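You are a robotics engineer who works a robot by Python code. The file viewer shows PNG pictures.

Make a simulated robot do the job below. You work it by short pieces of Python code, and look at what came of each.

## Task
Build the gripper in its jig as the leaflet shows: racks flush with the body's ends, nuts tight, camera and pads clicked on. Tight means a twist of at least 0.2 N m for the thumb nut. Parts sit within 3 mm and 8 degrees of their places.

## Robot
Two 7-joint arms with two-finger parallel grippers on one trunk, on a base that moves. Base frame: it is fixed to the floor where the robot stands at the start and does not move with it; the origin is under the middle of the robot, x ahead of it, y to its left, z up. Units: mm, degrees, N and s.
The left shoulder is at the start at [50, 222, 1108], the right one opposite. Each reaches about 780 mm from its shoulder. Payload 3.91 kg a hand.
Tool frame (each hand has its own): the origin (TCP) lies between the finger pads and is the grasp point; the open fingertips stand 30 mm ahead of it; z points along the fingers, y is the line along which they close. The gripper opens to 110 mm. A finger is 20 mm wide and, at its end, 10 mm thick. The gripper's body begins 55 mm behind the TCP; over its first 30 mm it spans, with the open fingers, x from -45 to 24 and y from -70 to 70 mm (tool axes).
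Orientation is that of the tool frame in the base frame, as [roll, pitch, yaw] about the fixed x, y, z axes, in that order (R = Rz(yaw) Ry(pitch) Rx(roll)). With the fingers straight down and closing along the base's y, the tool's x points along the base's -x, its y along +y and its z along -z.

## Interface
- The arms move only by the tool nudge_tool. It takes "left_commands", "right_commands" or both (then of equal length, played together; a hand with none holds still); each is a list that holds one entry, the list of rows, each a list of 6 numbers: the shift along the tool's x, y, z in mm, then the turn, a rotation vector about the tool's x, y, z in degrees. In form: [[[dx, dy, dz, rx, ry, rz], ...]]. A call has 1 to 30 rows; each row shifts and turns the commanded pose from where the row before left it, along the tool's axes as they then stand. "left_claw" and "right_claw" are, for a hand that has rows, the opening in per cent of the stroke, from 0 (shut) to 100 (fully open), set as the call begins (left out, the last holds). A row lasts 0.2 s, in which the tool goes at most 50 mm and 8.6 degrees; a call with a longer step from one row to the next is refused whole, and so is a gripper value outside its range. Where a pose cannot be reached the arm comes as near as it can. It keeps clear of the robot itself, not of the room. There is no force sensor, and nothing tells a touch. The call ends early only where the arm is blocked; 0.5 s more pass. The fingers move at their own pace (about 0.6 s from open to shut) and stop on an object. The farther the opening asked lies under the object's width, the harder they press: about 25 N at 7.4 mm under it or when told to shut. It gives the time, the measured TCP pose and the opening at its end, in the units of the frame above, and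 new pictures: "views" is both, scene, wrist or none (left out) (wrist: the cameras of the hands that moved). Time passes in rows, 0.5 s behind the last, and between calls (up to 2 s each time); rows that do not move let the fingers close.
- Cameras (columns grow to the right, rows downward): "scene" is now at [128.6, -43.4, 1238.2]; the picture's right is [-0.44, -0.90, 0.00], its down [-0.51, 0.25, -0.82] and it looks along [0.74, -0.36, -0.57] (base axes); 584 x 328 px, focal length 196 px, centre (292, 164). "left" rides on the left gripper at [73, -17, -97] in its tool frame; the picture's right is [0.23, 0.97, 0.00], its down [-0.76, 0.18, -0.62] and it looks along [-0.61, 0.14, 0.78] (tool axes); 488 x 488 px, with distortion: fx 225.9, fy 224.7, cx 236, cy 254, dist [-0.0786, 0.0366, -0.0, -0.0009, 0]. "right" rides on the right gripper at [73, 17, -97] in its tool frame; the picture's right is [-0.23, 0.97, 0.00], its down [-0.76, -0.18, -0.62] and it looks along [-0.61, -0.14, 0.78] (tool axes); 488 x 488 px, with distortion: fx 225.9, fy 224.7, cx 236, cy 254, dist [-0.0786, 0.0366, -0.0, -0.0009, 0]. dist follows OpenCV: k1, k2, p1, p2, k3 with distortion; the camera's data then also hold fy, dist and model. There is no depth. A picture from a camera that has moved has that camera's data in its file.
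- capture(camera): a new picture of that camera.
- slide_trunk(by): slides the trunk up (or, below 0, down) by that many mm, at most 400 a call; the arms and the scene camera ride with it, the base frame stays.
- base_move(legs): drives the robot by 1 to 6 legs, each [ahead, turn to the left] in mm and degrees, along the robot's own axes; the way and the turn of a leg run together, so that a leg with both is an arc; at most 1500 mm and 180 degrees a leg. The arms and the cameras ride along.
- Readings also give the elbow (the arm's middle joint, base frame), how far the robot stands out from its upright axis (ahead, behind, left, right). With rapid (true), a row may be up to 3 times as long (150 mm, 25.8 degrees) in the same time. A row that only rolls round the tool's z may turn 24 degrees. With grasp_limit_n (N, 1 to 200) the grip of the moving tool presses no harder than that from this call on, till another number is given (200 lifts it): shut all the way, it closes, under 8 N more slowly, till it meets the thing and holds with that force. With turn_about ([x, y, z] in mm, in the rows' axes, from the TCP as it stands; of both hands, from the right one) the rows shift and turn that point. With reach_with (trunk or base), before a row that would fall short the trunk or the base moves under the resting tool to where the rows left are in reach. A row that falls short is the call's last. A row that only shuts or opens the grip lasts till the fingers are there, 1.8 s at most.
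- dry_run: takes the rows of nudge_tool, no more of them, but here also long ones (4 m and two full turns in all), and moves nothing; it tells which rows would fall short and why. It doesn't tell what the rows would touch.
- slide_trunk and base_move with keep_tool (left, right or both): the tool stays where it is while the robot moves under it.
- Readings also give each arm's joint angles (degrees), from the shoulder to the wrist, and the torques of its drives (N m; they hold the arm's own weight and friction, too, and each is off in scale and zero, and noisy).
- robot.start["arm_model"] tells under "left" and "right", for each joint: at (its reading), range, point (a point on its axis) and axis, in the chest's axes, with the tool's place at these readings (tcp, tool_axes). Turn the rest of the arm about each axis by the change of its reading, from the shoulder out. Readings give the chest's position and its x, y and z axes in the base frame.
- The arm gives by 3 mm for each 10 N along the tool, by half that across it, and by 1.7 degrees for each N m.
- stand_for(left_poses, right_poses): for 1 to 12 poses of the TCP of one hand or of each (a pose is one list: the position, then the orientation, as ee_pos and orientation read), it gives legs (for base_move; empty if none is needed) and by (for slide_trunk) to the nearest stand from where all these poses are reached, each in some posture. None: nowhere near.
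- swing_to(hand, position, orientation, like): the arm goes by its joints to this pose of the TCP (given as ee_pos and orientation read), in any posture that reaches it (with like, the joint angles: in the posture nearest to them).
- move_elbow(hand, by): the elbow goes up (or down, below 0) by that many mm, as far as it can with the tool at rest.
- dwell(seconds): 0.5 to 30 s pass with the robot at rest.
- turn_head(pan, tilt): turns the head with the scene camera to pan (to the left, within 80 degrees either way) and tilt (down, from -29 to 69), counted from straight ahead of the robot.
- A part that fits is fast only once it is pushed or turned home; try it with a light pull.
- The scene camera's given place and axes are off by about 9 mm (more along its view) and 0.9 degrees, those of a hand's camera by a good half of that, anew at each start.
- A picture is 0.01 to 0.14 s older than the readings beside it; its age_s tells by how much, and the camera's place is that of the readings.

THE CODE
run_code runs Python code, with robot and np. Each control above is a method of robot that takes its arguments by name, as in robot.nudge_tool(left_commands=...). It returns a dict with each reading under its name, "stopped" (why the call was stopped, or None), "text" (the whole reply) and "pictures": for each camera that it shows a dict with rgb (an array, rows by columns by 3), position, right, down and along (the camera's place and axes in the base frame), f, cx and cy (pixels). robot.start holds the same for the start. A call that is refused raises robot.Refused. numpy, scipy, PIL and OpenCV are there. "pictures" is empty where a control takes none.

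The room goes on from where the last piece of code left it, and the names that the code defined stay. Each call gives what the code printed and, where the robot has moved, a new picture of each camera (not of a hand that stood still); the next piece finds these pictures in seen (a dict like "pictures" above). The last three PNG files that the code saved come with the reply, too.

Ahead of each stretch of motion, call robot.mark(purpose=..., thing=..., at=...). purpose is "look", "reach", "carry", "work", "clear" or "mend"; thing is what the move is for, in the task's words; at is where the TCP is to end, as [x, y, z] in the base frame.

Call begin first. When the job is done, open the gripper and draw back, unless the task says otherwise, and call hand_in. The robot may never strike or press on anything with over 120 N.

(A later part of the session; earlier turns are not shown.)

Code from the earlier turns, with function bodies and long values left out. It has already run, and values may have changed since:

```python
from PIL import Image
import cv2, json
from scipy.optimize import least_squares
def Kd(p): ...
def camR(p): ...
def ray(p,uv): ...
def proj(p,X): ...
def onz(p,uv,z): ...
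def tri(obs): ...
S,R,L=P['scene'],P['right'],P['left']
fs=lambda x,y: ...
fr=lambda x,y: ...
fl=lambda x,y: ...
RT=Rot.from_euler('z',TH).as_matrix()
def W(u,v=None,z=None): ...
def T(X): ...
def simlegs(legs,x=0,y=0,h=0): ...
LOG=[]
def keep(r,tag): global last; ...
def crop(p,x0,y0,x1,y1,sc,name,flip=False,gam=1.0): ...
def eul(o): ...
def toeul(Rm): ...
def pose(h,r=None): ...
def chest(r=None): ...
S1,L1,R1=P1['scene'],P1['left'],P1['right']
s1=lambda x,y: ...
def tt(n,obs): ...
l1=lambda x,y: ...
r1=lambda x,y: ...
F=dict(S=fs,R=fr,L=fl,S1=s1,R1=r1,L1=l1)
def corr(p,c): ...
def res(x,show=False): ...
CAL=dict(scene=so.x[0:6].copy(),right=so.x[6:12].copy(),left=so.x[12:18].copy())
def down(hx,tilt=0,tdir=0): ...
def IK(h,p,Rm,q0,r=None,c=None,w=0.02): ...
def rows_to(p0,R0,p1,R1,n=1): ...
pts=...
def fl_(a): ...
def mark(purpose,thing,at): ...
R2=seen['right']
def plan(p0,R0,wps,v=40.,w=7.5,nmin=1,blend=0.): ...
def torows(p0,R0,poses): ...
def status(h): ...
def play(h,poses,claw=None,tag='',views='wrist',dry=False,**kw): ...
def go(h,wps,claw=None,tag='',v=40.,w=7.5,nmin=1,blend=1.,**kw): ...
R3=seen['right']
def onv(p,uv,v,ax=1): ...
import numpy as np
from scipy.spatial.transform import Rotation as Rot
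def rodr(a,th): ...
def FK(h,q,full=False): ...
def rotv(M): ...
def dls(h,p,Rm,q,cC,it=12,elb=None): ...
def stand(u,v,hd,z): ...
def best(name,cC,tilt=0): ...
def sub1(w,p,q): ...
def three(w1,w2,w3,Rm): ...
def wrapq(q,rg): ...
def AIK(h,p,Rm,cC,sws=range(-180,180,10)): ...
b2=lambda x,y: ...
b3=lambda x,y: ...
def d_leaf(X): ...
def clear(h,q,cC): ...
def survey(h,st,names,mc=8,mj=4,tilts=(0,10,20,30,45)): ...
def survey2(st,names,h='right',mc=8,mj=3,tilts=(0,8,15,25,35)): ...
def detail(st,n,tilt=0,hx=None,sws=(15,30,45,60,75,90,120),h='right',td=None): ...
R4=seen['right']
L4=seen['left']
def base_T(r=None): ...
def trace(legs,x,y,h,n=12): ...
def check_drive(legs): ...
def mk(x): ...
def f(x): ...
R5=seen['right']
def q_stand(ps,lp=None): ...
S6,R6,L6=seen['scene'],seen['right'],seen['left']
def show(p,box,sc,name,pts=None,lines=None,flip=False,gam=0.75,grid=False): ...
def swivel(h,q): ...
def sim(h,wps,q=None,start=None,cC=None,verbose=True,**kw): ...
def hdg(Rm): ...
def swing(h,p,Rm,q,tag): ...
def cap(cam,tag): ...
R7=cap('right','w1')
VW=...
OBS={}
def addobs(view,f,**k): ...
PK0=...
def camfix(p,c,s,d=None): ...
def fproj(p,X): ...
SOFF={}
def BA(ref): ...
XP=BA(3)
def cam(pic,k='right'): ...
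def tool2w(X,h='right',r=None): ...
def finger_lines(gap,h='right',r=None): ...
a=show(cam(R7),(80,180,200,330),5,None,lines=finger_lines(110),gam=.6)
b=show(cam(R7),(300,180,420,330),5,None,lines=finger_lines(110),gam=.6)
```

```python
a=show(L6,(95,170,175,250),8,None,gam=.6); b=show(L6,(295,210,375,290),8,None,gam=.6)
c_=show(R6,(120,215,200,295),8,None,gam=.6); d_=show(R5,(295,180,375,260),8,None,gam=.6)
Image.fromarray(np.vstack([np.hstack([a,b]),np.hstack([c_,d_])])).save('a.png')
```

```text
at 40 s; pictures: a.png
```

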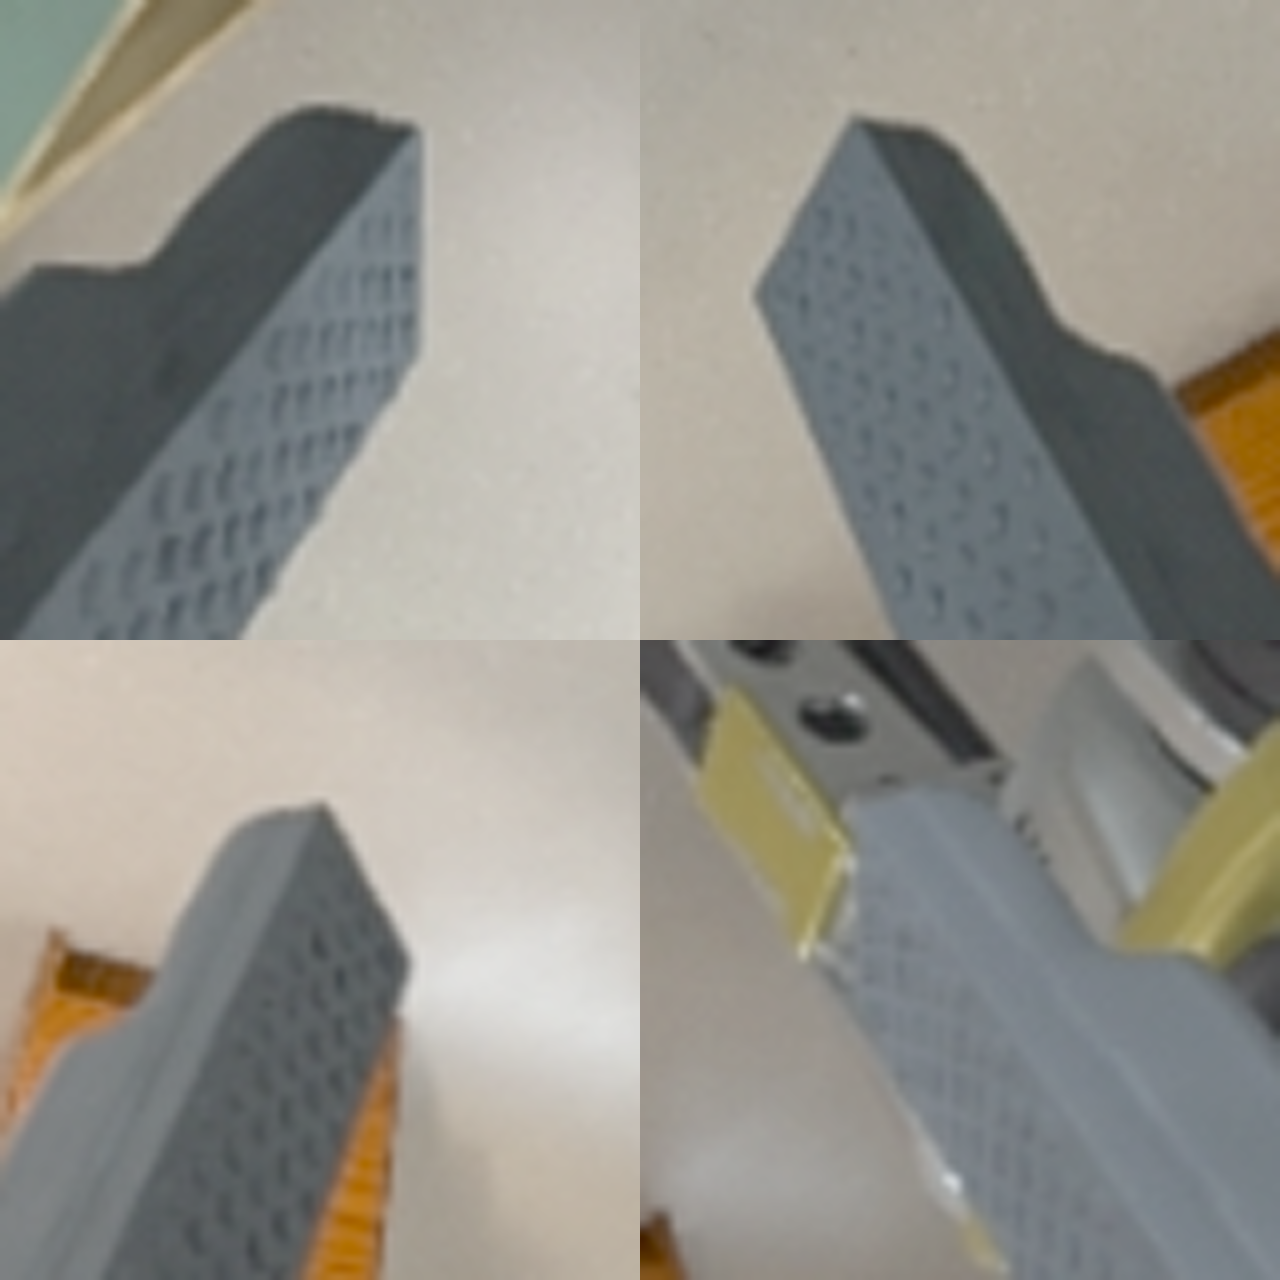

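```python
def nominal(k):
    """mean camera pose in tool frame from the log"""
    ps=[];Rs=[]
    for e in LOG:
        if e['cam']==k:
            p_,R_=pose(k,e['r']); ps.append(R_.T@(e['p']['position']-p_)); Rs.append(R_.T@camR(e['p']))
    return np.array(ps),Rot.from_matrix(np.array(Rs))
for k in('right','left'):
    a,b=nominal(k); print(k,np.round(a,1).tolist(),np.round(np.degrees((b*b.mean().inv()).magnitude()),2).tolist())
def toolcam(k):
    a,b=nominal(k); M=b.mean().as_matrix(); q={kk:vv for kk,vv in (R7 if k=='right' else L6).items() if kk!='rgb'}
    q['position']=np.median(a,0); q['right'],q['down'],q['along']=M.T; return q
TC={k:toolcam(k) for k in('right','left')}
FING={'left':[(1,-55,147.5,185.6),(-1,-55,147.6,214.8),(1,55,322,224.6),(-1,55,309.1,246.9)],'right':[(1,-55,160.5,235.1),(-1,-55,171.5,255.4),(1,55,321.8,200.3),(-1,55,322,224.3)]}
for k in FING:
    Fg=np.array(FING[k])
    def rs(x): return np.r_[(fproj(corr(TC[k],np.r_[x[:3],CAL[k][3:]]),np.c_[Fg[:,0]*x[3],Fg[:,1],[30]*4])-Fg[:,2:]).ravel()]
    s_=least_squares(rs,np.r_[CAL[k][:3],9]); print(k,np.round(s_.x,2).tolist(),np.round(s_.fun,1).tolist(),'shift in tool',camR(TC[k])@(s_.x[:3]-CAL[k][:3]))
```

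```text
right [[73.3, 18.6, -98.2], [71.3, 17.6, -95.5], [71.3, 16.2, -96.6]] [0.08, 0.07, 0.05]
left [[74.0, -16.1, -96.2]] [0.0]
left [-1.78, 2.31, 3.23, 9.7] [0.1, 0.3, -0.1, -0.2, -0.1, -0.4, 0.1, 0.3] shift in tool [0.  0.8 7.8]
right [-2.02, -4.34, -9.1, 9.22] [0.0, -0.2, -0.2, -0.6, -0.1, 0.1, 0.2, 0.6] shift in tool [0.6 0.1 5.8]
at 40 s; pictures: none, as the robot has not moved
```

```python
for k in TC:
    TC[k]['position']=np.array([72.6,17. if k=='right' else -17.,-96.9])
def BA(ref,verbose=True):
    ns=[n for n in OBS if len(OBS[n])>1]; vs=list(VW); sts=sorted({v[2] for v in VW.values()}-{ref}); cams=['scene','right','left']
    X0=np.array([tri([(corr(VW[v][1],CAL[VW[v][0]]),uv) for v,uv in OBS[n].items()])[0] for n in ns])
    per={v:([i for i,n in enumerate(ns) if v in OBS[n]],np.array([OBS[n][v] for n in ns if v in OBS[n]])) for v in vs}
    a=19;b=a+3*len(sts);c_=b+6*len(vs)
    def un(x): return dict(zip(cams,x[:18].reshape(3,6))),{**dict(zip(sts,x[a:b].reshape(-1,3))),ref:np.zeros(3)},x[b:c_].reshape(-1,6),x[c_:].reshape(-1,3)
    def rs(x,det=False):
        cal,so_,dn,X=un(x); out=[]
        for k,v in enumerate(vs):
            i,uv=per[v]; e=fproj(camfix(VW[v][1],cal[VW[v][0]],so_[VW[v][2]],dn[k]),X[i])-uv; out.append(e.ravel()/.45)
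            if det and verbose: print(v,'rms',np.sqrt((e**2).mean()).round(2),np.round(dn[k],1).tolist(),[(ns[j],*ee.round(1).tolist()) for j,ee in zip(i,e) if abs(ee).max()>1.2])
        for k in FING:
            Fg=np.array(FING[k]); e=fproj(corr(TC[k],cal[k]),np.c_[Fg[:,0]*x[18],Fg[:,1],[30]*len(Fg)])-Fg[:,2:]; out.append(e.ravel()/.5)
            if det: print('fingers',k,e.round(1).ravel())
        out+=[x[:18]/np.r_[7,7,12,.7,.7,.7,[4,4,7,.45,.45,.45]*2],x[a:b]/np.tile([10,10,1],len(sts)),(dn/[.8,.8,.8,.08,.08,.08]).ravel()]
        return np.concatenate(out)
    s=least_squares(rs,np.r_[np.concatenate([CAL[k] for k in cams]),9.5,np.zeros(c_-19),X0.ravel()],loss='soft_l1',f_scale=1.5); rs(s.x,True)
    cal,so_,dn,X=un(s.x); cov=np.sqrt(np.diag(np.linalg.inv(s.jac.T@s.jac)))
    for k in cams: CAL[k]=cal[k].copy(); print(k,np.round(cal[k],2).tolist(),'+-',np.round(cov[cams.index(k)*6:][:6],2).tolist())
    SOFF.update(so_); print(s.cost,{k:np.round(v,2).tolist() for k,v in so_.items()})
    return dict(zip(ns,X))
del OBS['bodyFR']['L6'],OBS['bodyFR']['L'],OBS['bodyFR']['R7']
XP=BA(3)
print({n:T(x).round(1).tolist() for n,x in XP.items()})
```

```text
S rms 0.42 [0.1, 0.6, -0.4, -0.0, -0.0, 0.0] []
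R rms 0.49 [0.3, -0.3, -0.1, 0.0, 0.0, 0.0] []
L rms 0.33 [-0.9, 0.9, 0.1, -0.1, -0.0, -0.1] []
S1 rms 0.3 [-0.6, 0.5, 0.1, -0.0, -0.0, -0.0] []
R1 rms 0.2 [0.1, 0.3, 0.5, -0.0, -0.0, 0.0] []
L1 rms 0.31 [0.5, 0.1, -1.1, 0.1, 0.0, 0.0] []
R2 rms 0.2 [-0.0, -0.6, -0.5, 0.0, 0.0, 0.0] []
R3 rms 0.31 [-0.2, 0.1, -0.6, -0.0, -0.0, -0.0] []
R6 rms 0.36 [-0.4, 0.4, 0.4, -0.0, -0.0, -0.0] []
R7 rms 0.26 [-0.1, -1.5, -0.9, 0.1, 0.0, -0.0] []
L6 rms 0.47 [-0.1, -0.1, 0.2, -0.0, -0.0, 0.0] []
S6 rms 0.35 [0.4, -1.4, 0.2, 0.0, 0.0, -0.0] [('bodyFR', 1.2, -0.5)]
fingers left [ 0.3  0.3 -0.  -0.7 -0.3 -0.1  0.1  0.2]
fingers right [ 0.1 -0.5  0.2 -0.2 -0.2  0.1  0.   1.4]
scene [-14.12, 4.07, -8.59, -0.9, -0.66, -0.23] +- [1.48, 1.54, 1.13, 0.15, 0.14, 0.12]
right [-1.32, -3.22, -8.58, 0.37, -0.58, 0.41] +- [0.39, 0.39, 0.45, 0.11, 0.11, 0.1]
left [-0.5, 0.96, 2.94, -0.1, 0.31, -0.52] +- [0.37, 0.38, 0.43, 0.12, 0.12, 0.1]
97.65556579754514 {0: [0.89, -1.09, -0.23], 1: [-0.49, 0.34, 0.04], 3: [0.0, 0.0, 0.0]}
{'leafTR': [376.2, -127.6, 1113.0], 'leafBR': [229.9, -126.8, 854.1], 'leafBL': [228.9, 289.4, 857.3], 'tabBR': [576.9, -316.9, 844.0], 'bodyBR': [167.7, -68.3, 883.0], 'bodyBL': [167.9, 83.8, 884.2], 'bodyFR': [84.4, -69.0, 886.0], 'bodyFL': [83.3, 82.6, 883.7], 'screwR': [125.6, -81.1, 855.9], 'rackRstud': [129.7, -213.4, 890.9], 'rackLstud': [60.1, 153.5, 890.1], 'spacer': [176.2, -268.2, 868.0], 'tabFL': [21.1, 332.3, 846.1], 'nutpic1': [264.1, -45.1, 913.5], 'nutpic2': [240.6, -69.0, 873.7], 'swL': [190.1, 160.0, 869.3], 'studBL': [158.8, 24.9, 918.4], 'lens': [240.1, -241.7, 880.2], 'swR': [321.9, -240.1, 869.5], 'nut1': [315.2, -168.3, 863.9], 'bh1': [372.6, -176.0, 853.3], 'bh2': [404.8, -170.3, 854.8], 'bh3': [385.7, -242.1, 853.7], 'basec': [422.0, -127.1, 851.0], 'pinion':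 [468.2, -2.2, 857.3], 'nut2': [483.1, 90.3, 860.1], 'tabFR': [16.9, -315.5, 846.2], 'bh4': [419.3, -235.0, 853.9], 'sp2': [537.6, -129.4, 864.6], 'purple': [501.6, -216.7, 881.6], 'shaft': [498.9, -196.1, 889.3]}
at 40 s; pictures: none, as the robot has not moved
```

```python
from scipy.ndimage import map_coordinates, gaussian_filter
def seg(a,b,n=None,trim=.12):
    a=np.array(a,float);b=np.array(b,float); s=np.linspace(trim,1-trim,n or 6)[:,None]; d=b-a
    return np.c_[a+s*d,np.tile(d/(np.linalg.norm(d)+1e-9),(len(s),1))]
def rect(cx,cy,hx,hy,z,n=(6,6),trim=.15,sides='0123'):
    c=[(cx+hx,cy-hy,z),(cx+hx,cy+hy,z),(cx-hx,cy+hy,z),(cx-hx,cy-hy,z)]  # sides: +x,+y,-x,-y
    return np.vstack([seg(c[i],c[(i+1)%4],n[1] if i%2==0 else n[0],trim) for i in range(4) if str(i) in sides])
def circ(cx,cy,r,z,n=16,a0=0,a1=360):
    a=np.radians(a0+(np.arange(n)+.5)/n*(a1-a0)); return np.c_[cx+r*np.cos(a),cy+r*np.sin(a),np.full(n,z),-np.sin(a),np.cos(a),np.zeros(n)]
def place(E,u,v,z,yaw,frame='T',rx=0,ry=0):
    M=rodr(np.array([0,0,1.]),np.radians(yaw))
    if rx or ry: M=rodr(np.array([1.,0,0]),np.radians(rx))@rodr(np.array([0,1.,0]),np.radians(ry))@M
    X=E[:,:3]@M.T+[u,v,z]; D=E[:,3:]@M.T
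    return np.c_[W(X),D@RT.T] if frame=='T' else np.c_[X,D]
def gmask(k,gap):
    m=np.zeros((488,488),np.uint8); c=corr(TC[k],CAL[k])
    poly=np.array([(0,488),(55,380),(80,318),(400,278),(438,285),(450,345),(488,380),(488,488)] if k=='right' else [(0,488),(0,290),(5,265),(45,258),(400,315),(425,315),(460,380),(488,400),(488,488)])
    cv2.fillPoly(m,[poly],1)
    for s_ in(-1,1):
        for z0,z1,th in((30,5,10),(8,-55,21)):
            B=np.array([[x,s_*(gap/2+y),z] for x in(-10.5,10.5) for y in(0,th) for z in(z0,z1)])
            cv2.fillConvexPoly(m,cv2.convexHull(np.round(fproj(c,B)-.5).astype(np.int32)),1)
    return cv2.dilate(m,np.ones((3,3),np.uint8))
def view(pic,k='right',gap=110,gam=.7):
    return dict(p=cam(pic,k),k=k,raw=pic,im=gaussian_filter(255*(pic['rgb']/255.)**gam,(.45,.45,0)),m=gmask(k,gap) if k!='scene' else np.zeros(pic['rgb'].shape[:2],np.uint8))
def measure(vw,p,E,r,thr=3.):
    uv=fproj(p,E[:,:3]); t=fproj(p,E[:,:3]+.2*E[:,3:])-uv; t/=np.linalg.norm(t,axis=1,keepdims=True)+1e-9; n=np.c_[-t[:,1],t[:,0]]
    H,Wd=vw['m'].shape; ok=(uv[:,0]>2)&(uv[:,0]<Wd-2)&(uv[:,1]>2)&(uv[:,1]<H-2)&((E[:,:3]-p['position'])@p['along']>20)
    ii=np.clip(uv.astype(int),0,[Wd-1,H-1]); ok&=vw['m'][ii[:,1],ii[:,0]]==0
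    s=np.arange(-r-.75,r+.76,.25); G=uv[:,None,None]+s[None,:,None,None]*n[:,None,None]+np.array([-.6,0,.6])[None,None,:,None]*t[:,None,None]-.5
    pr=np.stack([map_coordinates(vw['im'][...,c],[G[...,1],G[...,0]],order=3,mode='nearest',prefilter=False) for c in range(3)],-1).mean(2)
    g=np.linalg.norm(pr[:,4:]-pr[:,:-4],axis=-1); sg=s[2:-2]
    pk=np.zeros_like(g,bool); pk[:,1:-1]=(g[:,1:-1]>=g[:,:-2])&(g[:,1:-1]>=g[:,2:])
    sc=np.where(pk,g*np.exp(-.5*(sg/(r*.9))**2),-1); j=np.clip(sc.argmax(1),1,len(sg)-2); a=np.arange(len(E))
    y0,y1,y2=g[a,j-1],g[a,j],g[a,j+1]; off=sg[j]+.25*np.clip(.5*(y0-y2)/(y0-2*y1+y2-1e-9),-1,1)
    ok&=(sc.max(1)>0)&(y1>thr)
    return ok,uv+off[:,None]*n,n,y1
def fit(model,x0,sig,vws,rr=(3,2,1.5,1.2),noise=(.7,.06),sp=.35,thr=3.,quiet=False,extra=None):
    keys=list(x0); xv=np.array([x0[k] for k in keys],float); sg=np.array([sig.get(k,0) for k in keys],float); fr_=sg>0; nf=fr_.sum(); nv=len(vws)
    nz=np.r_[[noise[0]]*3,[noise[1]]*3] if noise else None
    z=np.zeros(nf+(6*nv if noise else 0))
    def un(z):
        x=xv.copy(); x[fr_]+=z[:nf]*sg[fr_]; return dict(zip(keys,x))
    def cams(z): return [corr(v['p'],z[nf+6*i:nf+6*i+6]*nz) if noise else v['p'] for i,v in enumerate(vws)]
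    for r in rr:
        x=un(z); ms=[measure(v,p,model(x,i),r,thr) for i,(v,p) in enumerate(zip(vws,cams(z)))]
        def rs(z,split=False):
            x=un(z); out=[((fproj(p,model(x,i)[m[0],:3])-m[1][m[0]])*m[2][m[0]]).sum(1)/sp for i,(p,m) in enumerate(zip(cams(z),ms))]
            if split: return out
            e=np.concatenate(out); e=np.sign(e)*np.sqrt(2.25*np.log1p(e*e/2.25))
            return np.r_[e,z,extra(x) if extra else []]
        s=least_squares(rs,z,method='lm',max_nfev=40*(len(z)+1)); z=s.x
    x=un(z); sd=np.sqrt(np.diag(np.linalg.inv(s.jac.T@s.jac)))[:nf]*sg[fr_]
    if not quiet:
        print(' '.join(f'{k}={x[k]:.2f}({d:.2f})' for k,d in zip([k for k,f_ in zip(keys,fr_) if f_],sd)))
        print('  n/med',[(len(e),round(float(np.median(abs(e))*sp),2)) for e in rs(z,True) if len(e)], ('dcam',[((c['position']-v['p']['position'])@RT).round(1).tolist() for c,v in zip(cams(z),vws)]) if noise else '')
    fit.cams=cams(z); return x
def overlay(vw,p,E,name=None,pad=14,size=600,flip=True,gam=.65,pts2=None):
    uv=fproj(p,E[:,:3]); lo=np.clip(uv.min(0)-pad,0,488); hi=np.clip(uv.max(0)+pad,0,488); ce=(lo+hi)/2; hw=int(max(hi-lo)/2)+1
    x0,y0=[int(min(max(a-hw,0),max(488-2*hw,0))) for a in ce]; sc=size/(2*hw)
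    M=np.array([[sc,0,(.5-x0)*sc-.5],[0,sc,(.5-y0)*sc-.5]]); c=cv2.warpAffine((255*(vw['raw']['rgb']/255.)**gam).astype(np.uint8),M,(size,size),flags=cv2.INTER_CUBIC)
    for a in (uv-[x0,y0])*sc-.5:
        if abs(a).max()<5000: cv2.circle(c,tuple(int(round(b*8)) for b in a),10,(255,255,0),-1,cv2.LINE_AA,3)
    if pts2 is not None:
        for a in (fproj(p,pts2[:,:3])-[x0,y0])*sc-.5: cv2.circle(c,tuple(int(round(b*8)) for b in a),10,(255,0,255),-1,cv2.LINE_AA,3)
    if flip: c=np.ascontiguousarray(c[::-1,::-1])
    overlay.box=(x0,y0,sc,size,flip)
    if name: Image.fromarray(c).save(name)
    return c
def sheet(ims,name,cols=2):
    while len(ims)%cols: ims=ims+[np.zeros_like(ims[0])]
    Image.fromarray(np.vstack([np.hstack(ims[i:i+cols]) for i in range(0,len(ims),cols)])).save(name)
# body frame: x along table u (depth), y along table v
def m_body(x,i=0):
    E=np.vstack([rect(0,0,x['hw'],x['hl'],0,(10,18),.06),rect(0,x['py'],x['pw'],x['pl'],0,(5,9)),rect(x['sx'],x['sy'],x['sw'],x['sl'],0,(4,5)),rect(-x['sx'],-x['sy'],x['sw'],x['sl'],0,(4,5))])
    return place(E,x['u'],x['v'],x['z'],x['yaw'])
bv=[view(R6),view(R7),view(R5),view(L1,'left'),view(L6,'left'),view(R3)]
print([T(onz(bv[0]['p'],(a/4,b/4),884)) for a,b in [(272,50),(438,162),(445,76),(486,208),(557,254),(547,297),(477,254)]])
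B0=dict(u=126,v=7.5,z=884,yaw=0,hw=42,hl=76,py=-10,pw=10.5,pl=21,sx=23,sy=56,sw=8,sl=11)
sheet([overlay(v_,v_['p'],m_body(B0),size=500) for v_ in bv],'a.png',3)
```

```text
[array([115. ,  18.6, 884. ]), array([115.8, -22.7, 884. ]), array([136.9, -22.5, 884. ]), array([112. , -37.2, 884. ]), array([111.7, -59.7, 884. ]), array([ 97.6, -59.5, 884. ]), array([ 97.9, -36.6, 884. ])]
at 40 s; pictures: a.png
```

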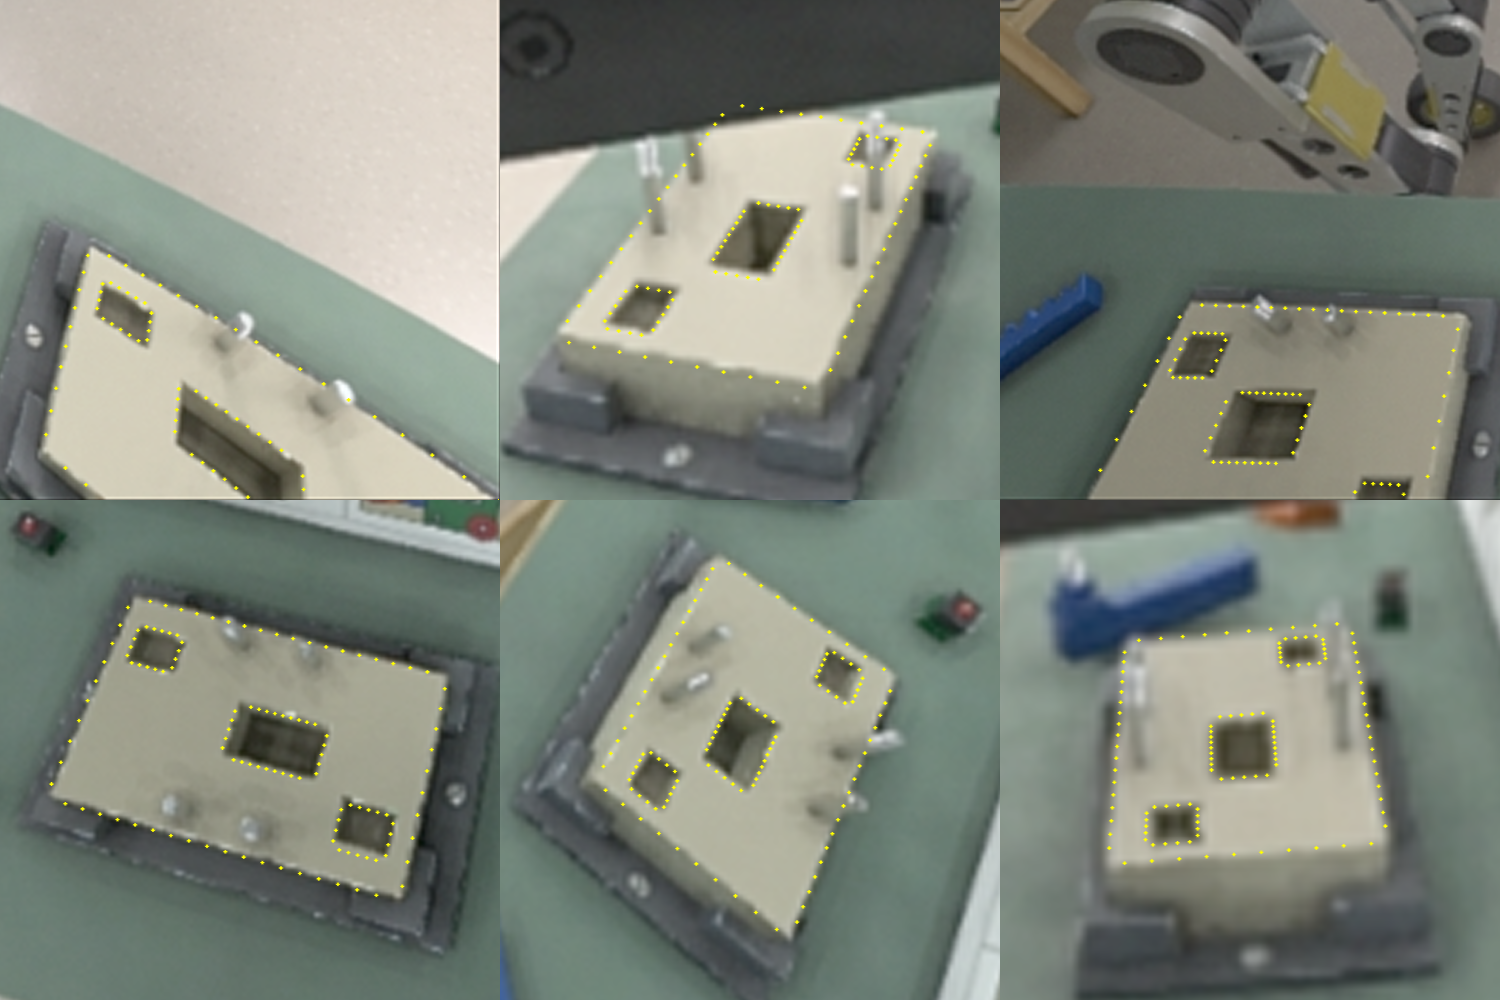

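```python
BD=fit(m_body,B0,dict(u=3,v=3,z=3,yaw=1,hw=2,hl=2,py=2,pw=1,pl=1,sx=2,sy=2,sw=1,sl=1),bv)
# way on to the motor
w2=(W(497,-222,985),down(-82.5,8,75))
wp=[(W(300,-250,1000),down(-70,12,80)),(W(420,-245,995),down(-78,10,70)),w2]
q=sim('right',wp,verbose=5)
```

```text
u=125.87(0.36) v=8.62(0.43) z=883.55(0.60) yaw=-0.07(0.07) hw=42.08(0.08) hl=76.35(0.13) py=-9.94(0.12) pw=10.31(0.06) pl=20.28(0.10) sx=22.00(0.09) sy=55.87(0.12) sw=7.28(0.06) sl=11.27(0.08)
  n/med [(68, 0.16), (89, 0.15), (84, 0.14), (120, 0.15), (115, 0.12), (120, 0.19)] ('dcam', [[-0.3, 0.7, -0.2], [0.7, -1.5, -0.0], [0.5, -0.8, -0.8], [-0.8, 1.1, 0.8], [-0.0, -0.1, 0.0], [-0.1, 0.5, 0.2]])
   [223, -200, 1014] [-10, 64, 16, 133, 64, -106, 36] sw 115 el [466, -359, 1103] cl 64 59 e 0.0
   [304, -244, 1001] [-35, 46, 46, 142, 57, -111, 25] sw 123 el [481, -467, 1063] cl 49 59 e 0.0
   [397, -245, 996] [-43, 37, 63, 132, 58, -109, 9] sw 125 el [480, -521, 1059] cl 50 89 e 0.0
   [488, -225, 986] [-45, 39, 71, 114, 59, -106, -4] sw 125 el [486, -519, 1069] cl 44 30 e 0.0
   [497, -222, 985] [-45, 39, 71, 111, 59, -105, -5] sw 125 el [488, -517, 1070] cl 42 21 e 0.0
 sim: arm 42 hand 21 err 0.0 jm 4 sw 125 q [-45, 39, 71, 111, 59, -105, -5]
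at 40 s; pictures: none, as the robot has not moved
```

```python
w2=(W(500,-215,960),down(-82.5,0,75))
wp=[(W(300,-250,1000),down(-70,12,80)),(W(420,-245,990),down(-78,8,70)),w2]
q=sim('right',wp,verbose=0)
mark('reach','motor',W(500,-207,902))
r=go('right',wp,claw=45,tag='motor_pre'); Rm1=r['pictures']['right']
show(Rm1,(100,0,400,300),4,'a.png',flip=True)
```

```text
sim: arm 37 hand 13 err 0.0 jm 5 sw 121 q [-43, 44, 65, 103, 61, -106, -5]
right t=42.4 T=[ 500.5 -215.4  958.5] err=[ 0.5 -0.4 -1.5] rot=[0.1 0.3 0. ] gap=49.8 elbow=[ 502.5 -499.8 1094.8] q=[-49, 45, 66, 103, 64, -102, -4] stop=None
at 42 s; pictures: scene, right, a.png
```

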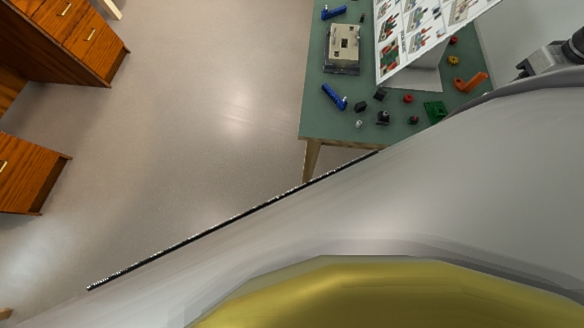

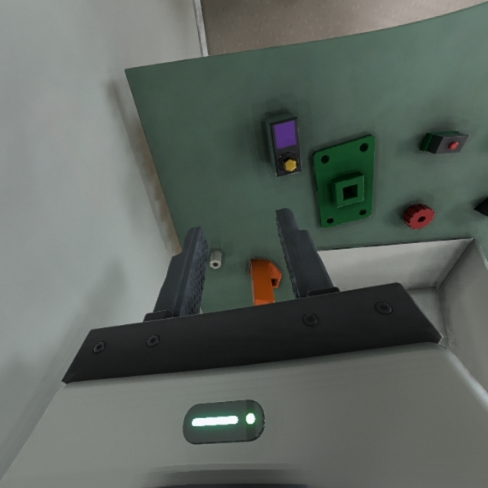

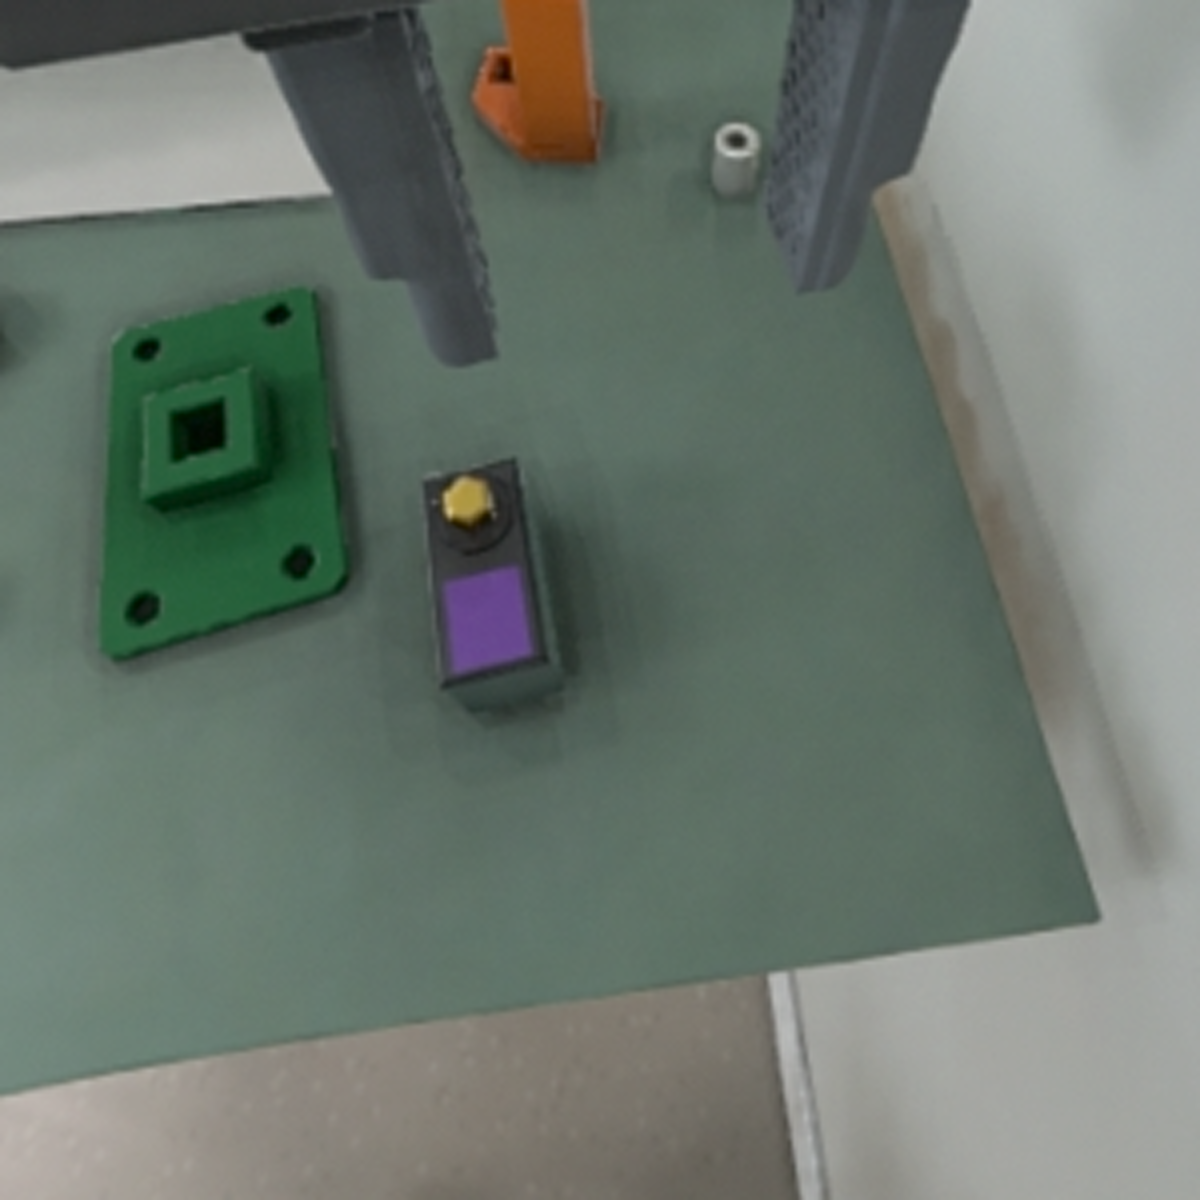

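```python
VW['Rm1']=('right',Rm1,3)
addobs('Rm1',lambda x,y:(400-x/4,300-y/4),bh1=(146,348),bh2=(277,314),bh3=(143,607),bh4=(298,561),sp2=(736,139),purple=(488,621),shaft=(466,497),tabBR=(1101,917))
OBS['swR']['Rm1']=np.array([454.5,146.5]); OBS['nut1']['Rm1']=np.array([422.,219.]); OBS['basec']['Rm1']=np.array([308.,252.5]); del OBS['basec']['Rm1']
FING['right']+=[(1,-24.9,400-798/4,300-293/4),(1,24.9,400-498/4,300-356/4)]
XP=BA(3,False)
print({n:T(XP[n]).round(1).tolist() for n in('bh1','bh2','bh3','bh4','sp2','purple','shaft','tabBR','tabFR','swR','nut1')})
def hexa(cx,cy,af,z,ang,n=3):
    c=[(cx+af/np.sqrt(3)*np.cos(np.radians(ang+60*k)),cy+af/np.sqrt(3)*np.sin(np.radians(ang+60*k)),z) for k in range(7)]
    return np.vstack([seg(c[k],c[k+1],n,.3) for k in range(6)])
# motor frame: x toward the shaft end
def m_motor(x,i=0):
    E=np.vstack([rect(0,0,x['hl'],x['hw'],0,(12,7),.1),rect(x['px'],0,x['pl'],x['pw'],.2,(5,5)),hexa(x['sx'],0,x['af'],x['sh'],x['ang'],2)])
    return place(E,x['u'],x['v'],x['z'],x['yaw'])
mv=[view(Rm1,gap=50),view(R2),view(R3)]
M0=dict(u=500.3,v=-206.5,z=881,yaw=97.5,hl=20,hw=10,px=-10,pl=8,pw=7.5,sx=10,af=8,sh=8,ang=0)
MO=fit(m_motor,M0,dict(u=2,v=2,z=2,yaw=3,hl=1,hw=1,px=1,pl=1,pw=1,sx=1,af=1,sh=2,ang=10),mv,rr=(2,1.5,1,1))
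sheet([overlay(v_,p_,m_motor(MO),size=500,pad=8) for v_,p_ in zip(mv,fit.cams)],'a.png',3)
```

```text
fingers left [ 0.2  0.4 -0.1 -0.8 -0.3 -0.1  0.2  0.1]
fingers right [ 0.1 -0.1  0.   0.1 -0.1  0.6  0.1  1.6  0.6 -0.6 -1.  -0.4]
scene [-13.88, 4.64, -8.59, -0.87, -0.69, -0.23] +- [1.44, 1.46, 1.09, 0.14, 0.14, 0.12]
right [-1.24, -3.4, -8.41, 0.4, -0.61, 0.38] +- [0.36, 0.36, 0.43, 0.11, 0.1, 0.09]
left [-0.6, 1.0, 3.02, -0.08, 0.34, -0.5] +- [0.37, 0.39, 0.43, 0.13, 0.11, 0.1]
390.8057224431395 {0: [0.92, -0.92, -0.27], 1: [-0.28, 0.18, -0.02], 3: [0.0, 0.0, 0.0]}
{'bh1': [372.5, -176.2, 853.5], 'bh2': [405.6, -169.7, 853.9], 'bh3': [386.2, -241.7, 853.0], 'bh4': [419.4, -234.7, 853.8], 'sp2': [532.3, -135.6, 869.6], 'purple': [470.5, -251.4, 914.2], 'shaft': [467.8, -235.8, 920.9], 'tabBR': [574.2, -314.4, 845.8], 'tabFR': [16.7, -315.5, 845.6], 'swR': [322.0, -239.8, 869.2], 'nut1': [315.3, -168.6, 863.7]}
u=501.14(1.15) v=-206.16(1.13) z=880.52(1.18) yaw=94.58(0.71) hl=18.41(0.17) hw=8.01(0.17) px=-9.93(0.22) pl=8.63(0.17) pw=7.35(0.19) sx=10.39(0.34) af=8.69(0.30) sh=8.17(0.32) ang=1.62(6.62)
  n/med [(63, 0.12), (66, 0.14)] ('dcam', [[0.0, 0.0, 0.0], [-0.2, -0.3, -0.1], [0.1, 0.2, 0.2]])
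at 42 s; pictures: a.png
```

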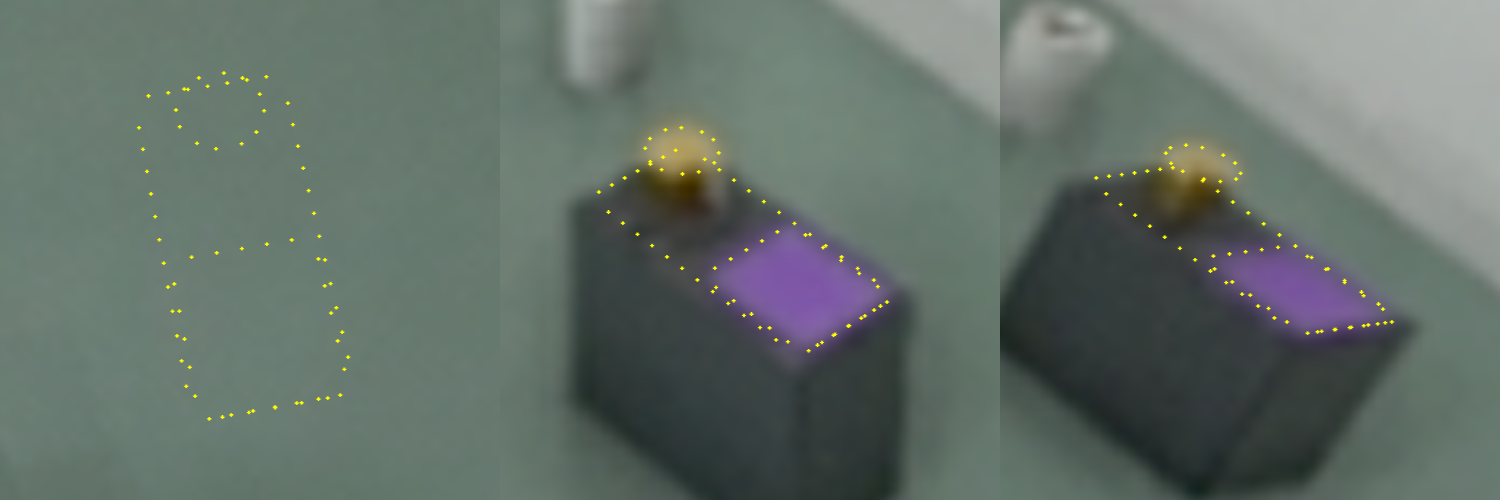

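```python
c_=cam(Rm1)
for n,z in dict(bh1=853.5,bh2=853.5,bh3=853.5,bh4=853.5,sp2=866,purple=881,shaft=889,tabBR=847,swR=869,nut1=864).items(): print(n,T(onz(c_,OBS[n]['Rm1'],z)))
print(T(c_['position']))
P_=[W(501.6,-216.7,881.6),W(498.9,-196.1,889.3),W(537.6,-129.4,864.6)]
a=show(cam(R4),(20,140,140,260),5,None,P_,flip=True); b=show(cam(L4,'left'),(110,160,230,280),5,None,P_,flip=True); c2=show(cam(Rm1),(170,60,410,300),2.5,None,P_,flip=True); d_=show(cam(R2),(180,110,330,260),4,None,P_,flip=True)
sheet([a,b,c2,d_],'a.png')
```

```text
bh1 [ 372.3 -175.   853.5]
bh2 [ 405.5 -168.   853.5]
bh3 [ 386.3 -240.1  853.5]
bh4 [ 419.2 -233.2  853.5]
sp2 [ 533.3 -131.3  866. ]
purple [ 465.6 -256.2  881. ]
shaft [ 462.7 -235.2  889. ]
tabBR [ 573.8 -313.6  847. ]
swR [ 321.5 -238.4  869. ]
nut1 [ 315.5 -168.1  864. ]
[ 492.5 -297.3 1059.2]
at 42 s; pictures: a.png
```

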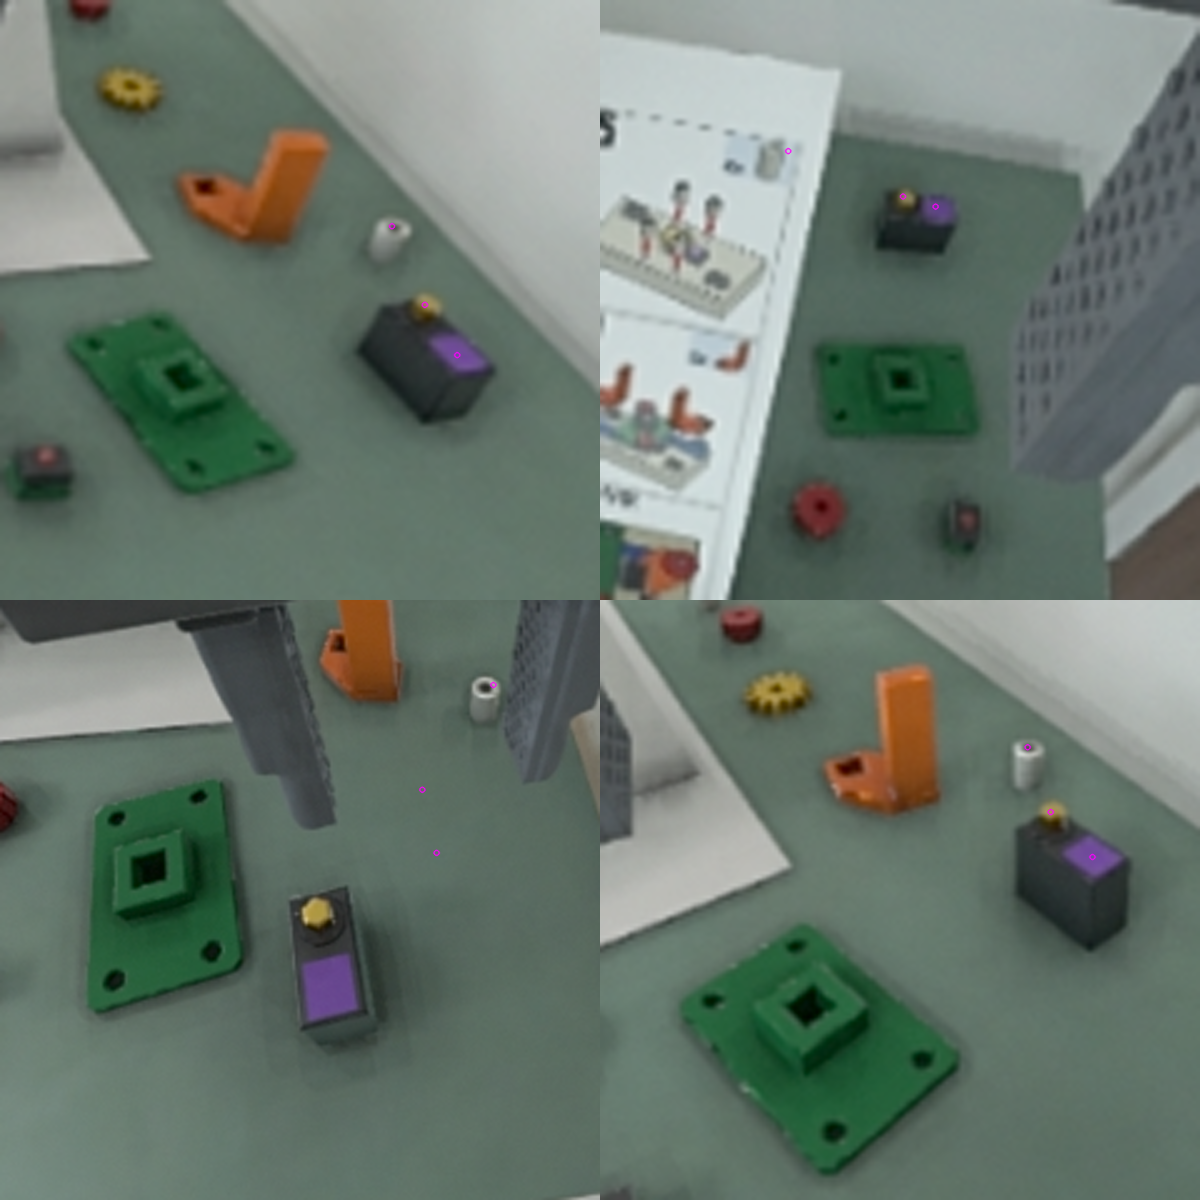

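```python
del OBS['purple']['Rm1'],OBS['shaft']['Rm1']
XP=BA(3,False)
print({n:T(XP[n]).round(1).tolist() for n in('bh1','bh2','bh3','bh4','sp2','purple','shaft','tabBR','tabFR','swR','nut1')})
mv=[view(Rm1,gap=50)]
M0=dict(u=464.2,v=-245.5,z=881,yaw=97.8,hl=20,hw=10,px=-10,pl=8.5,pw=7.8,sx=10,af=8,sh=8,ang=0)
MO=fit(m_motor,M0,dict(u=2,v=2,yaw=3,hl=1,hw=1,px=1,pl=1,pw=1,sx=1,af=1,sh=2,ang=10),mv,rr=(2,1.5,1,1),noise=None)
overlay(mv[0],mv[0]['p'],m_motor(MO),'a.png',pad=8);
```

```text
fingers left [ 0.3  0.2 -0.1 -0.9 -0.3  0.   0.1  0.2]
fingers right [ 0.1 -0.1  0.   0.  -0.1  0.6  0.2  1.7  0.7 -0.6 -0.9 -0.4]
scene [-13.65, 4.25, -8.54, -0.89, -0.72, -0.28] +- [1.44, 1.45, 1.09, 0.14, 0.14, 0.12]
right [-1.47, -3.51, -8.43, 0.36, -0.53, 0.36] +- [0.35, 0.36, 0.43, 0.1, 0.1, 0.09]
left [-0.65, 1.03, 3.0, -0.07, 0.37, -0.57] +- [0.36, 0.38, 0.43, 0.12, 0.11, 0.09]
106.0165957034014 {0: [0.49, -0.73, -0.21], 1: [-0.47, 0.89, 0.07], 3: [0.0, 0.0, 0.0]}
{'bh1': [372.2, -175.4, 853.4], 'bh2': [405.3, -168.8, 853.6], 'bh3': [386.0, -240.9, 853.0], 'bh4': [419.2, -234.0, 853.5], 'sp2': [533.0, -133.1, 868.0], 'purple': [501.5, -215.6, 881.3], 'shaft': [498.5, -195.4, 889.3], 'tabBR': [574.6, -314.3, 845.5], 'tabFR': [16.9, -315.3, 845.9], 'swR': [321.8, -239.3, 869.4], 'nut1': [314.9, -168.0, 863.9]}
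u=464.53(0.05) v=-246.22(0.08) yaw=97.18(0.26) hl=19.80(0.08) hw=9.59(0.06) px=-9.58(0.12) pl=8.28(0.08) pw=7.21(0.10) sx=9.96(0.39) af=8.05(0.18) sh=10.14(0.97) ang=3.34(4.84)
  n/med [(70, 0.14)]
at 42 s; pictures: a.png
```

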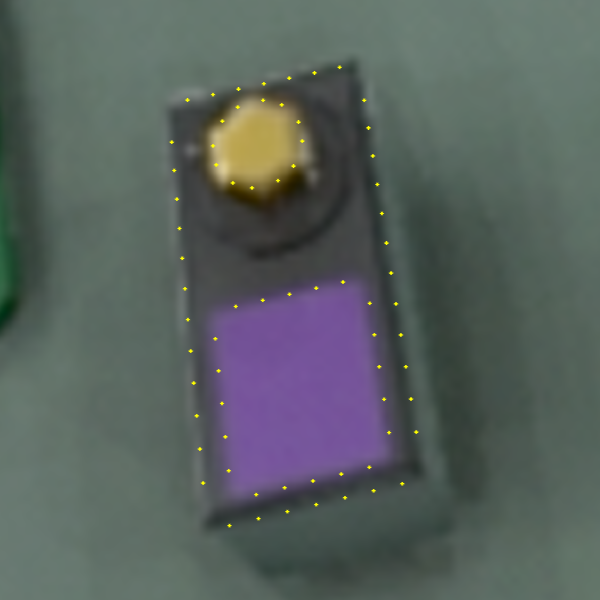

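```python
tc=corr(TC['right'],CAL['right'])
def onx(p,uv,x):
    d=ray(p,uv); o=p['position']; return o+d*(x-o[0])/d[0]
f8=lambda x,y:(120+x/8,215+(y-640)/8)
print('A',[onx(tc,f8(*a),9.5).round(1).tolist() for a in [(324,801),(275,810),(238,828),(195,900),(140,1005),(65,1045),(0,1140)]])
f5=lambda x,y:(300+(x-600)/5,180+y/5)
print('B',[onx(tc,f5(*a),9.5).round(1).tolist() for a in [(713,103),(765,95),(800,108),(862,192),(922,197),(1000,290),(1160,465)]])
def vline(cx,cy,r,z0,z1,campos,n=5):
    d=np.array([cx,cy])-campos[:2]; t=np.array([-d[1],d[0]])/np.linalg.norm(d)
    return np.vstack([seg([*(np.array([cx,cy])+s_*r*t),z0],[*(np.array([cx,cy])+s_*r*t),z1],n,.1) for s_ in(-1,1)])
bv=[view(R6),view(R7),view(R5),view(L1,'left'),view(L6,'left'),view(R3)]
BD=fit(m_body,BD,dict(u=3,v=3,z=3,yaw=1,hw=2,hl=2,py=2,pw=1,pl=1,sx=2,sy=2,sw=1,sl=1),bv); bc=fit.cams
def B2W(x,y,z): return place(np.array([[x,y,z,0,0,0.]]),BD['u'],BD['v'],BD['z'],BD['yaw'])[0,:3]
def W2B(X): return rodr(np.array([0,0,1.]),-np.radians(BD['yaw']))@(T(X)-[BD['u'],BD['v'],BD['z']])
f7=lambda x,y:(488-x/3,330-y/3)
print('FR',W2B(tri([(bc[0],(352/4,241/4)),(bc[1],f7(604,92)),(bc[3],l1(638,932))])[0]),'BL',W2B(tri([(bc[1],f7(743,74)),(bc[3],l1(615,718)),(bc[4],(105/4,567/4))])[0]))
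print('BR',W2B(tri([(bc[1],f7(727,120)),(bc[3],l1(697,742)),(bc[4],(133/4,510/4))])[0]),'FL',W2B(tri([(bc[0],(215/4,147/4)),(bc[3],l1(555,908)),(bc[4],(252/4,655/4))])[0]))
ims=[]
for i in (0,2,4):
    E=np.vstack([rect(0,BD['py'],BD['pw'],BD['pl'],-d_,(6,10),.0) for d_ in(0,28)]+[rect(-22,-56,BD['sw'],BD['sl'],-d_,(4,6),0.) for d_ in(0,12)]+[rect(22,56,BD['sw'],BD['sl'],-d_,(4,6),0.) for d_ in(0,12) if i==2])
    ims.append(overlay(bv[i],bc[i],place(E,BD['u'],BD['v'],BD['z'],BD['yaw']),size=500,pad=5,gam=.5))
sheet(ims,'a.png',3)
```

```text
A [[9.5, -55.0, 29.8], [9.5, -59.9, 30.1], [9.5, -62.9, 28.3], [9.5, -63.3, 17.8], [9.5, -63.1, 4.1], [9.5, -68.3, 0.7], [9.5, -69.4, -9.5]]
B [[9.5, 55.6, 30.2], [9.5, 61.9, 29.5], [9.5, 64.4, 24.5], [9.5, 63.7, 4.0], [9.5, 68.7, 0.9], [9.5, 68.4, -16.3], [9.5, 68.8, -40.3]]
u=125.65(0.36) v=8.70(0.43) z=883.25(0.60) yaw=-0.00(0.07) hw=42.09(0.08) hl=76.36(0.13) py=-9.95(0.12) pw=10.31(0.06) pl=20.28(0.10) sx=22.01(0.09) sy=55.89(0.12) sw=7.28(0.06) sl=11.28(0.08)
  n/med [(68, 0.16), (89, 0.15), (84, 0.14), (120, 0.14), (115, 0.12), (120, 0.2)] ('dcam', [[-0.2, 0.8, -0.2], [0.7, -1.4, -0.0], [0.3, -0.8, -0.7], [-0.8, 1.1, 0.7], [0.0, -0.2, 0.0], [0.0, 0.5, 0.2]])
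FR [-33.1 -17.2  33.6] BL [33.  16.4 36.7]
BR [ 34.  -17.3  28.5] FL [-33.7  17.2  24.5]
at 42 s; pictures: a.png
```

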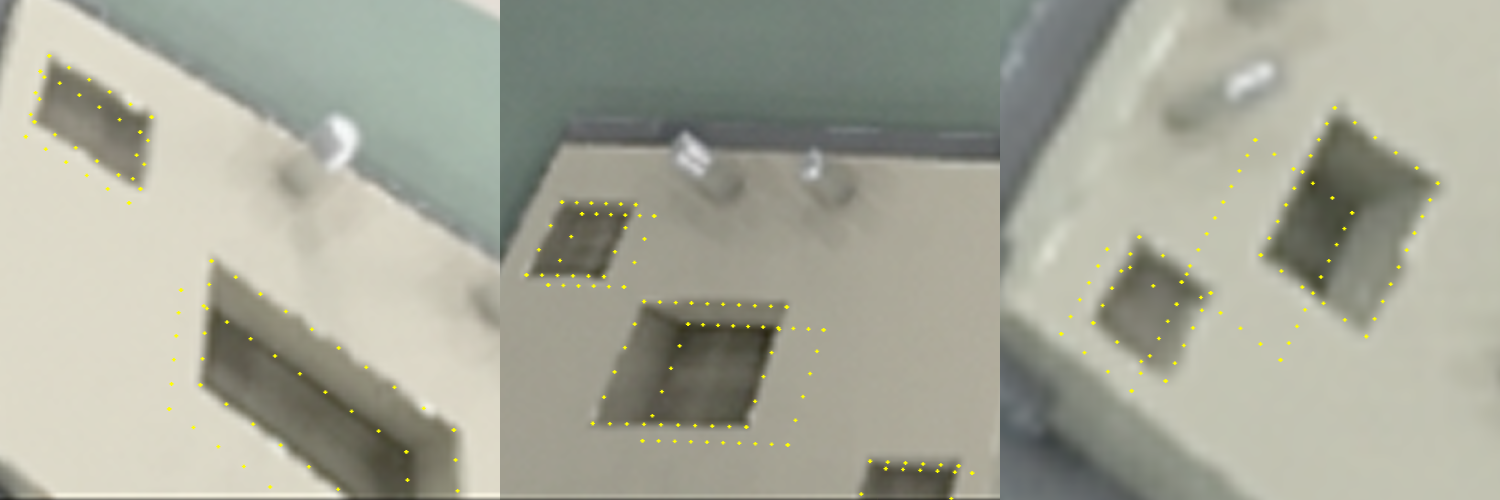

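```python
Rg=down(MO['yaw']-180)
wp=[(W(MO['u']+3,MO['v']+2,935),Rg),(W(MO['u'],MO['v'],922),Rg),(W(MO['u'],MO['v'],902),Rg)]
sim('right',wp,verbose=0)
mark('reach','motor',wp[-1][0])
r=go('right',wp,claw=36,tag='motor_at',v=20,blend=.6); Rm2=r['pictures']['right']
def W2tool(X,h='right',r=None):
    p_,R_=pose(h,r); return (np.array(X)-p_)@R_
def toolview(pic,k='right',gap=110):
    """the picture with its camera in the tool frame"""
    v=view(pic,k,gap); q=corr(TC[k],CAL[k]); v['p']=q; return v
RD=np.diag([1.,-1,-1])
def intool(model):
    """model given in a z-up frame (x toward the camera side, origin at the TCP), returned in tool axes"""
    def f(x,i=0):
        E=model(x,i); X=T(E[:,:3]); D=E[:,3:]@RT; return np.c_[X@RD,D@RD]
    return f
tv=toolview(Rm2,gap=40)
H0=dict(MO,u=0,v=0,z=-21,yaw=180)
HM=fit(intool(m_motor),H0,dict(u=2,v=2,z=1.5,yaw=3),[tv],rr=(4,3,2,1.5,1),noise=None)
overlay(tv,tv['p'],intool(m_motor)(HM),'a.png',pad=25);
```

```text
sim: arm 29 hand 19 err 0.0 jm 13 sw 113 q [-49, 38, 56, 110, 59, -95, 1]
right t=44.1 T=[ 464.8 -246.6  902.3] err=[ 0.3 -0.4  0.3] rot=[0.1 0.2 0.3] gap=39.9 elbow=[ 488.2 -533.8 1074.8] q=[-49, 37, 56, 110, 58, -96, 0] stop=None
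u=0.70(0.50) v=-0.71(0.14) z=-22.00(0.81) yaw=179.28(0.79)
  n/med [(22, 0.24)]
at 44 s; pictures: scene, right, a.png
```

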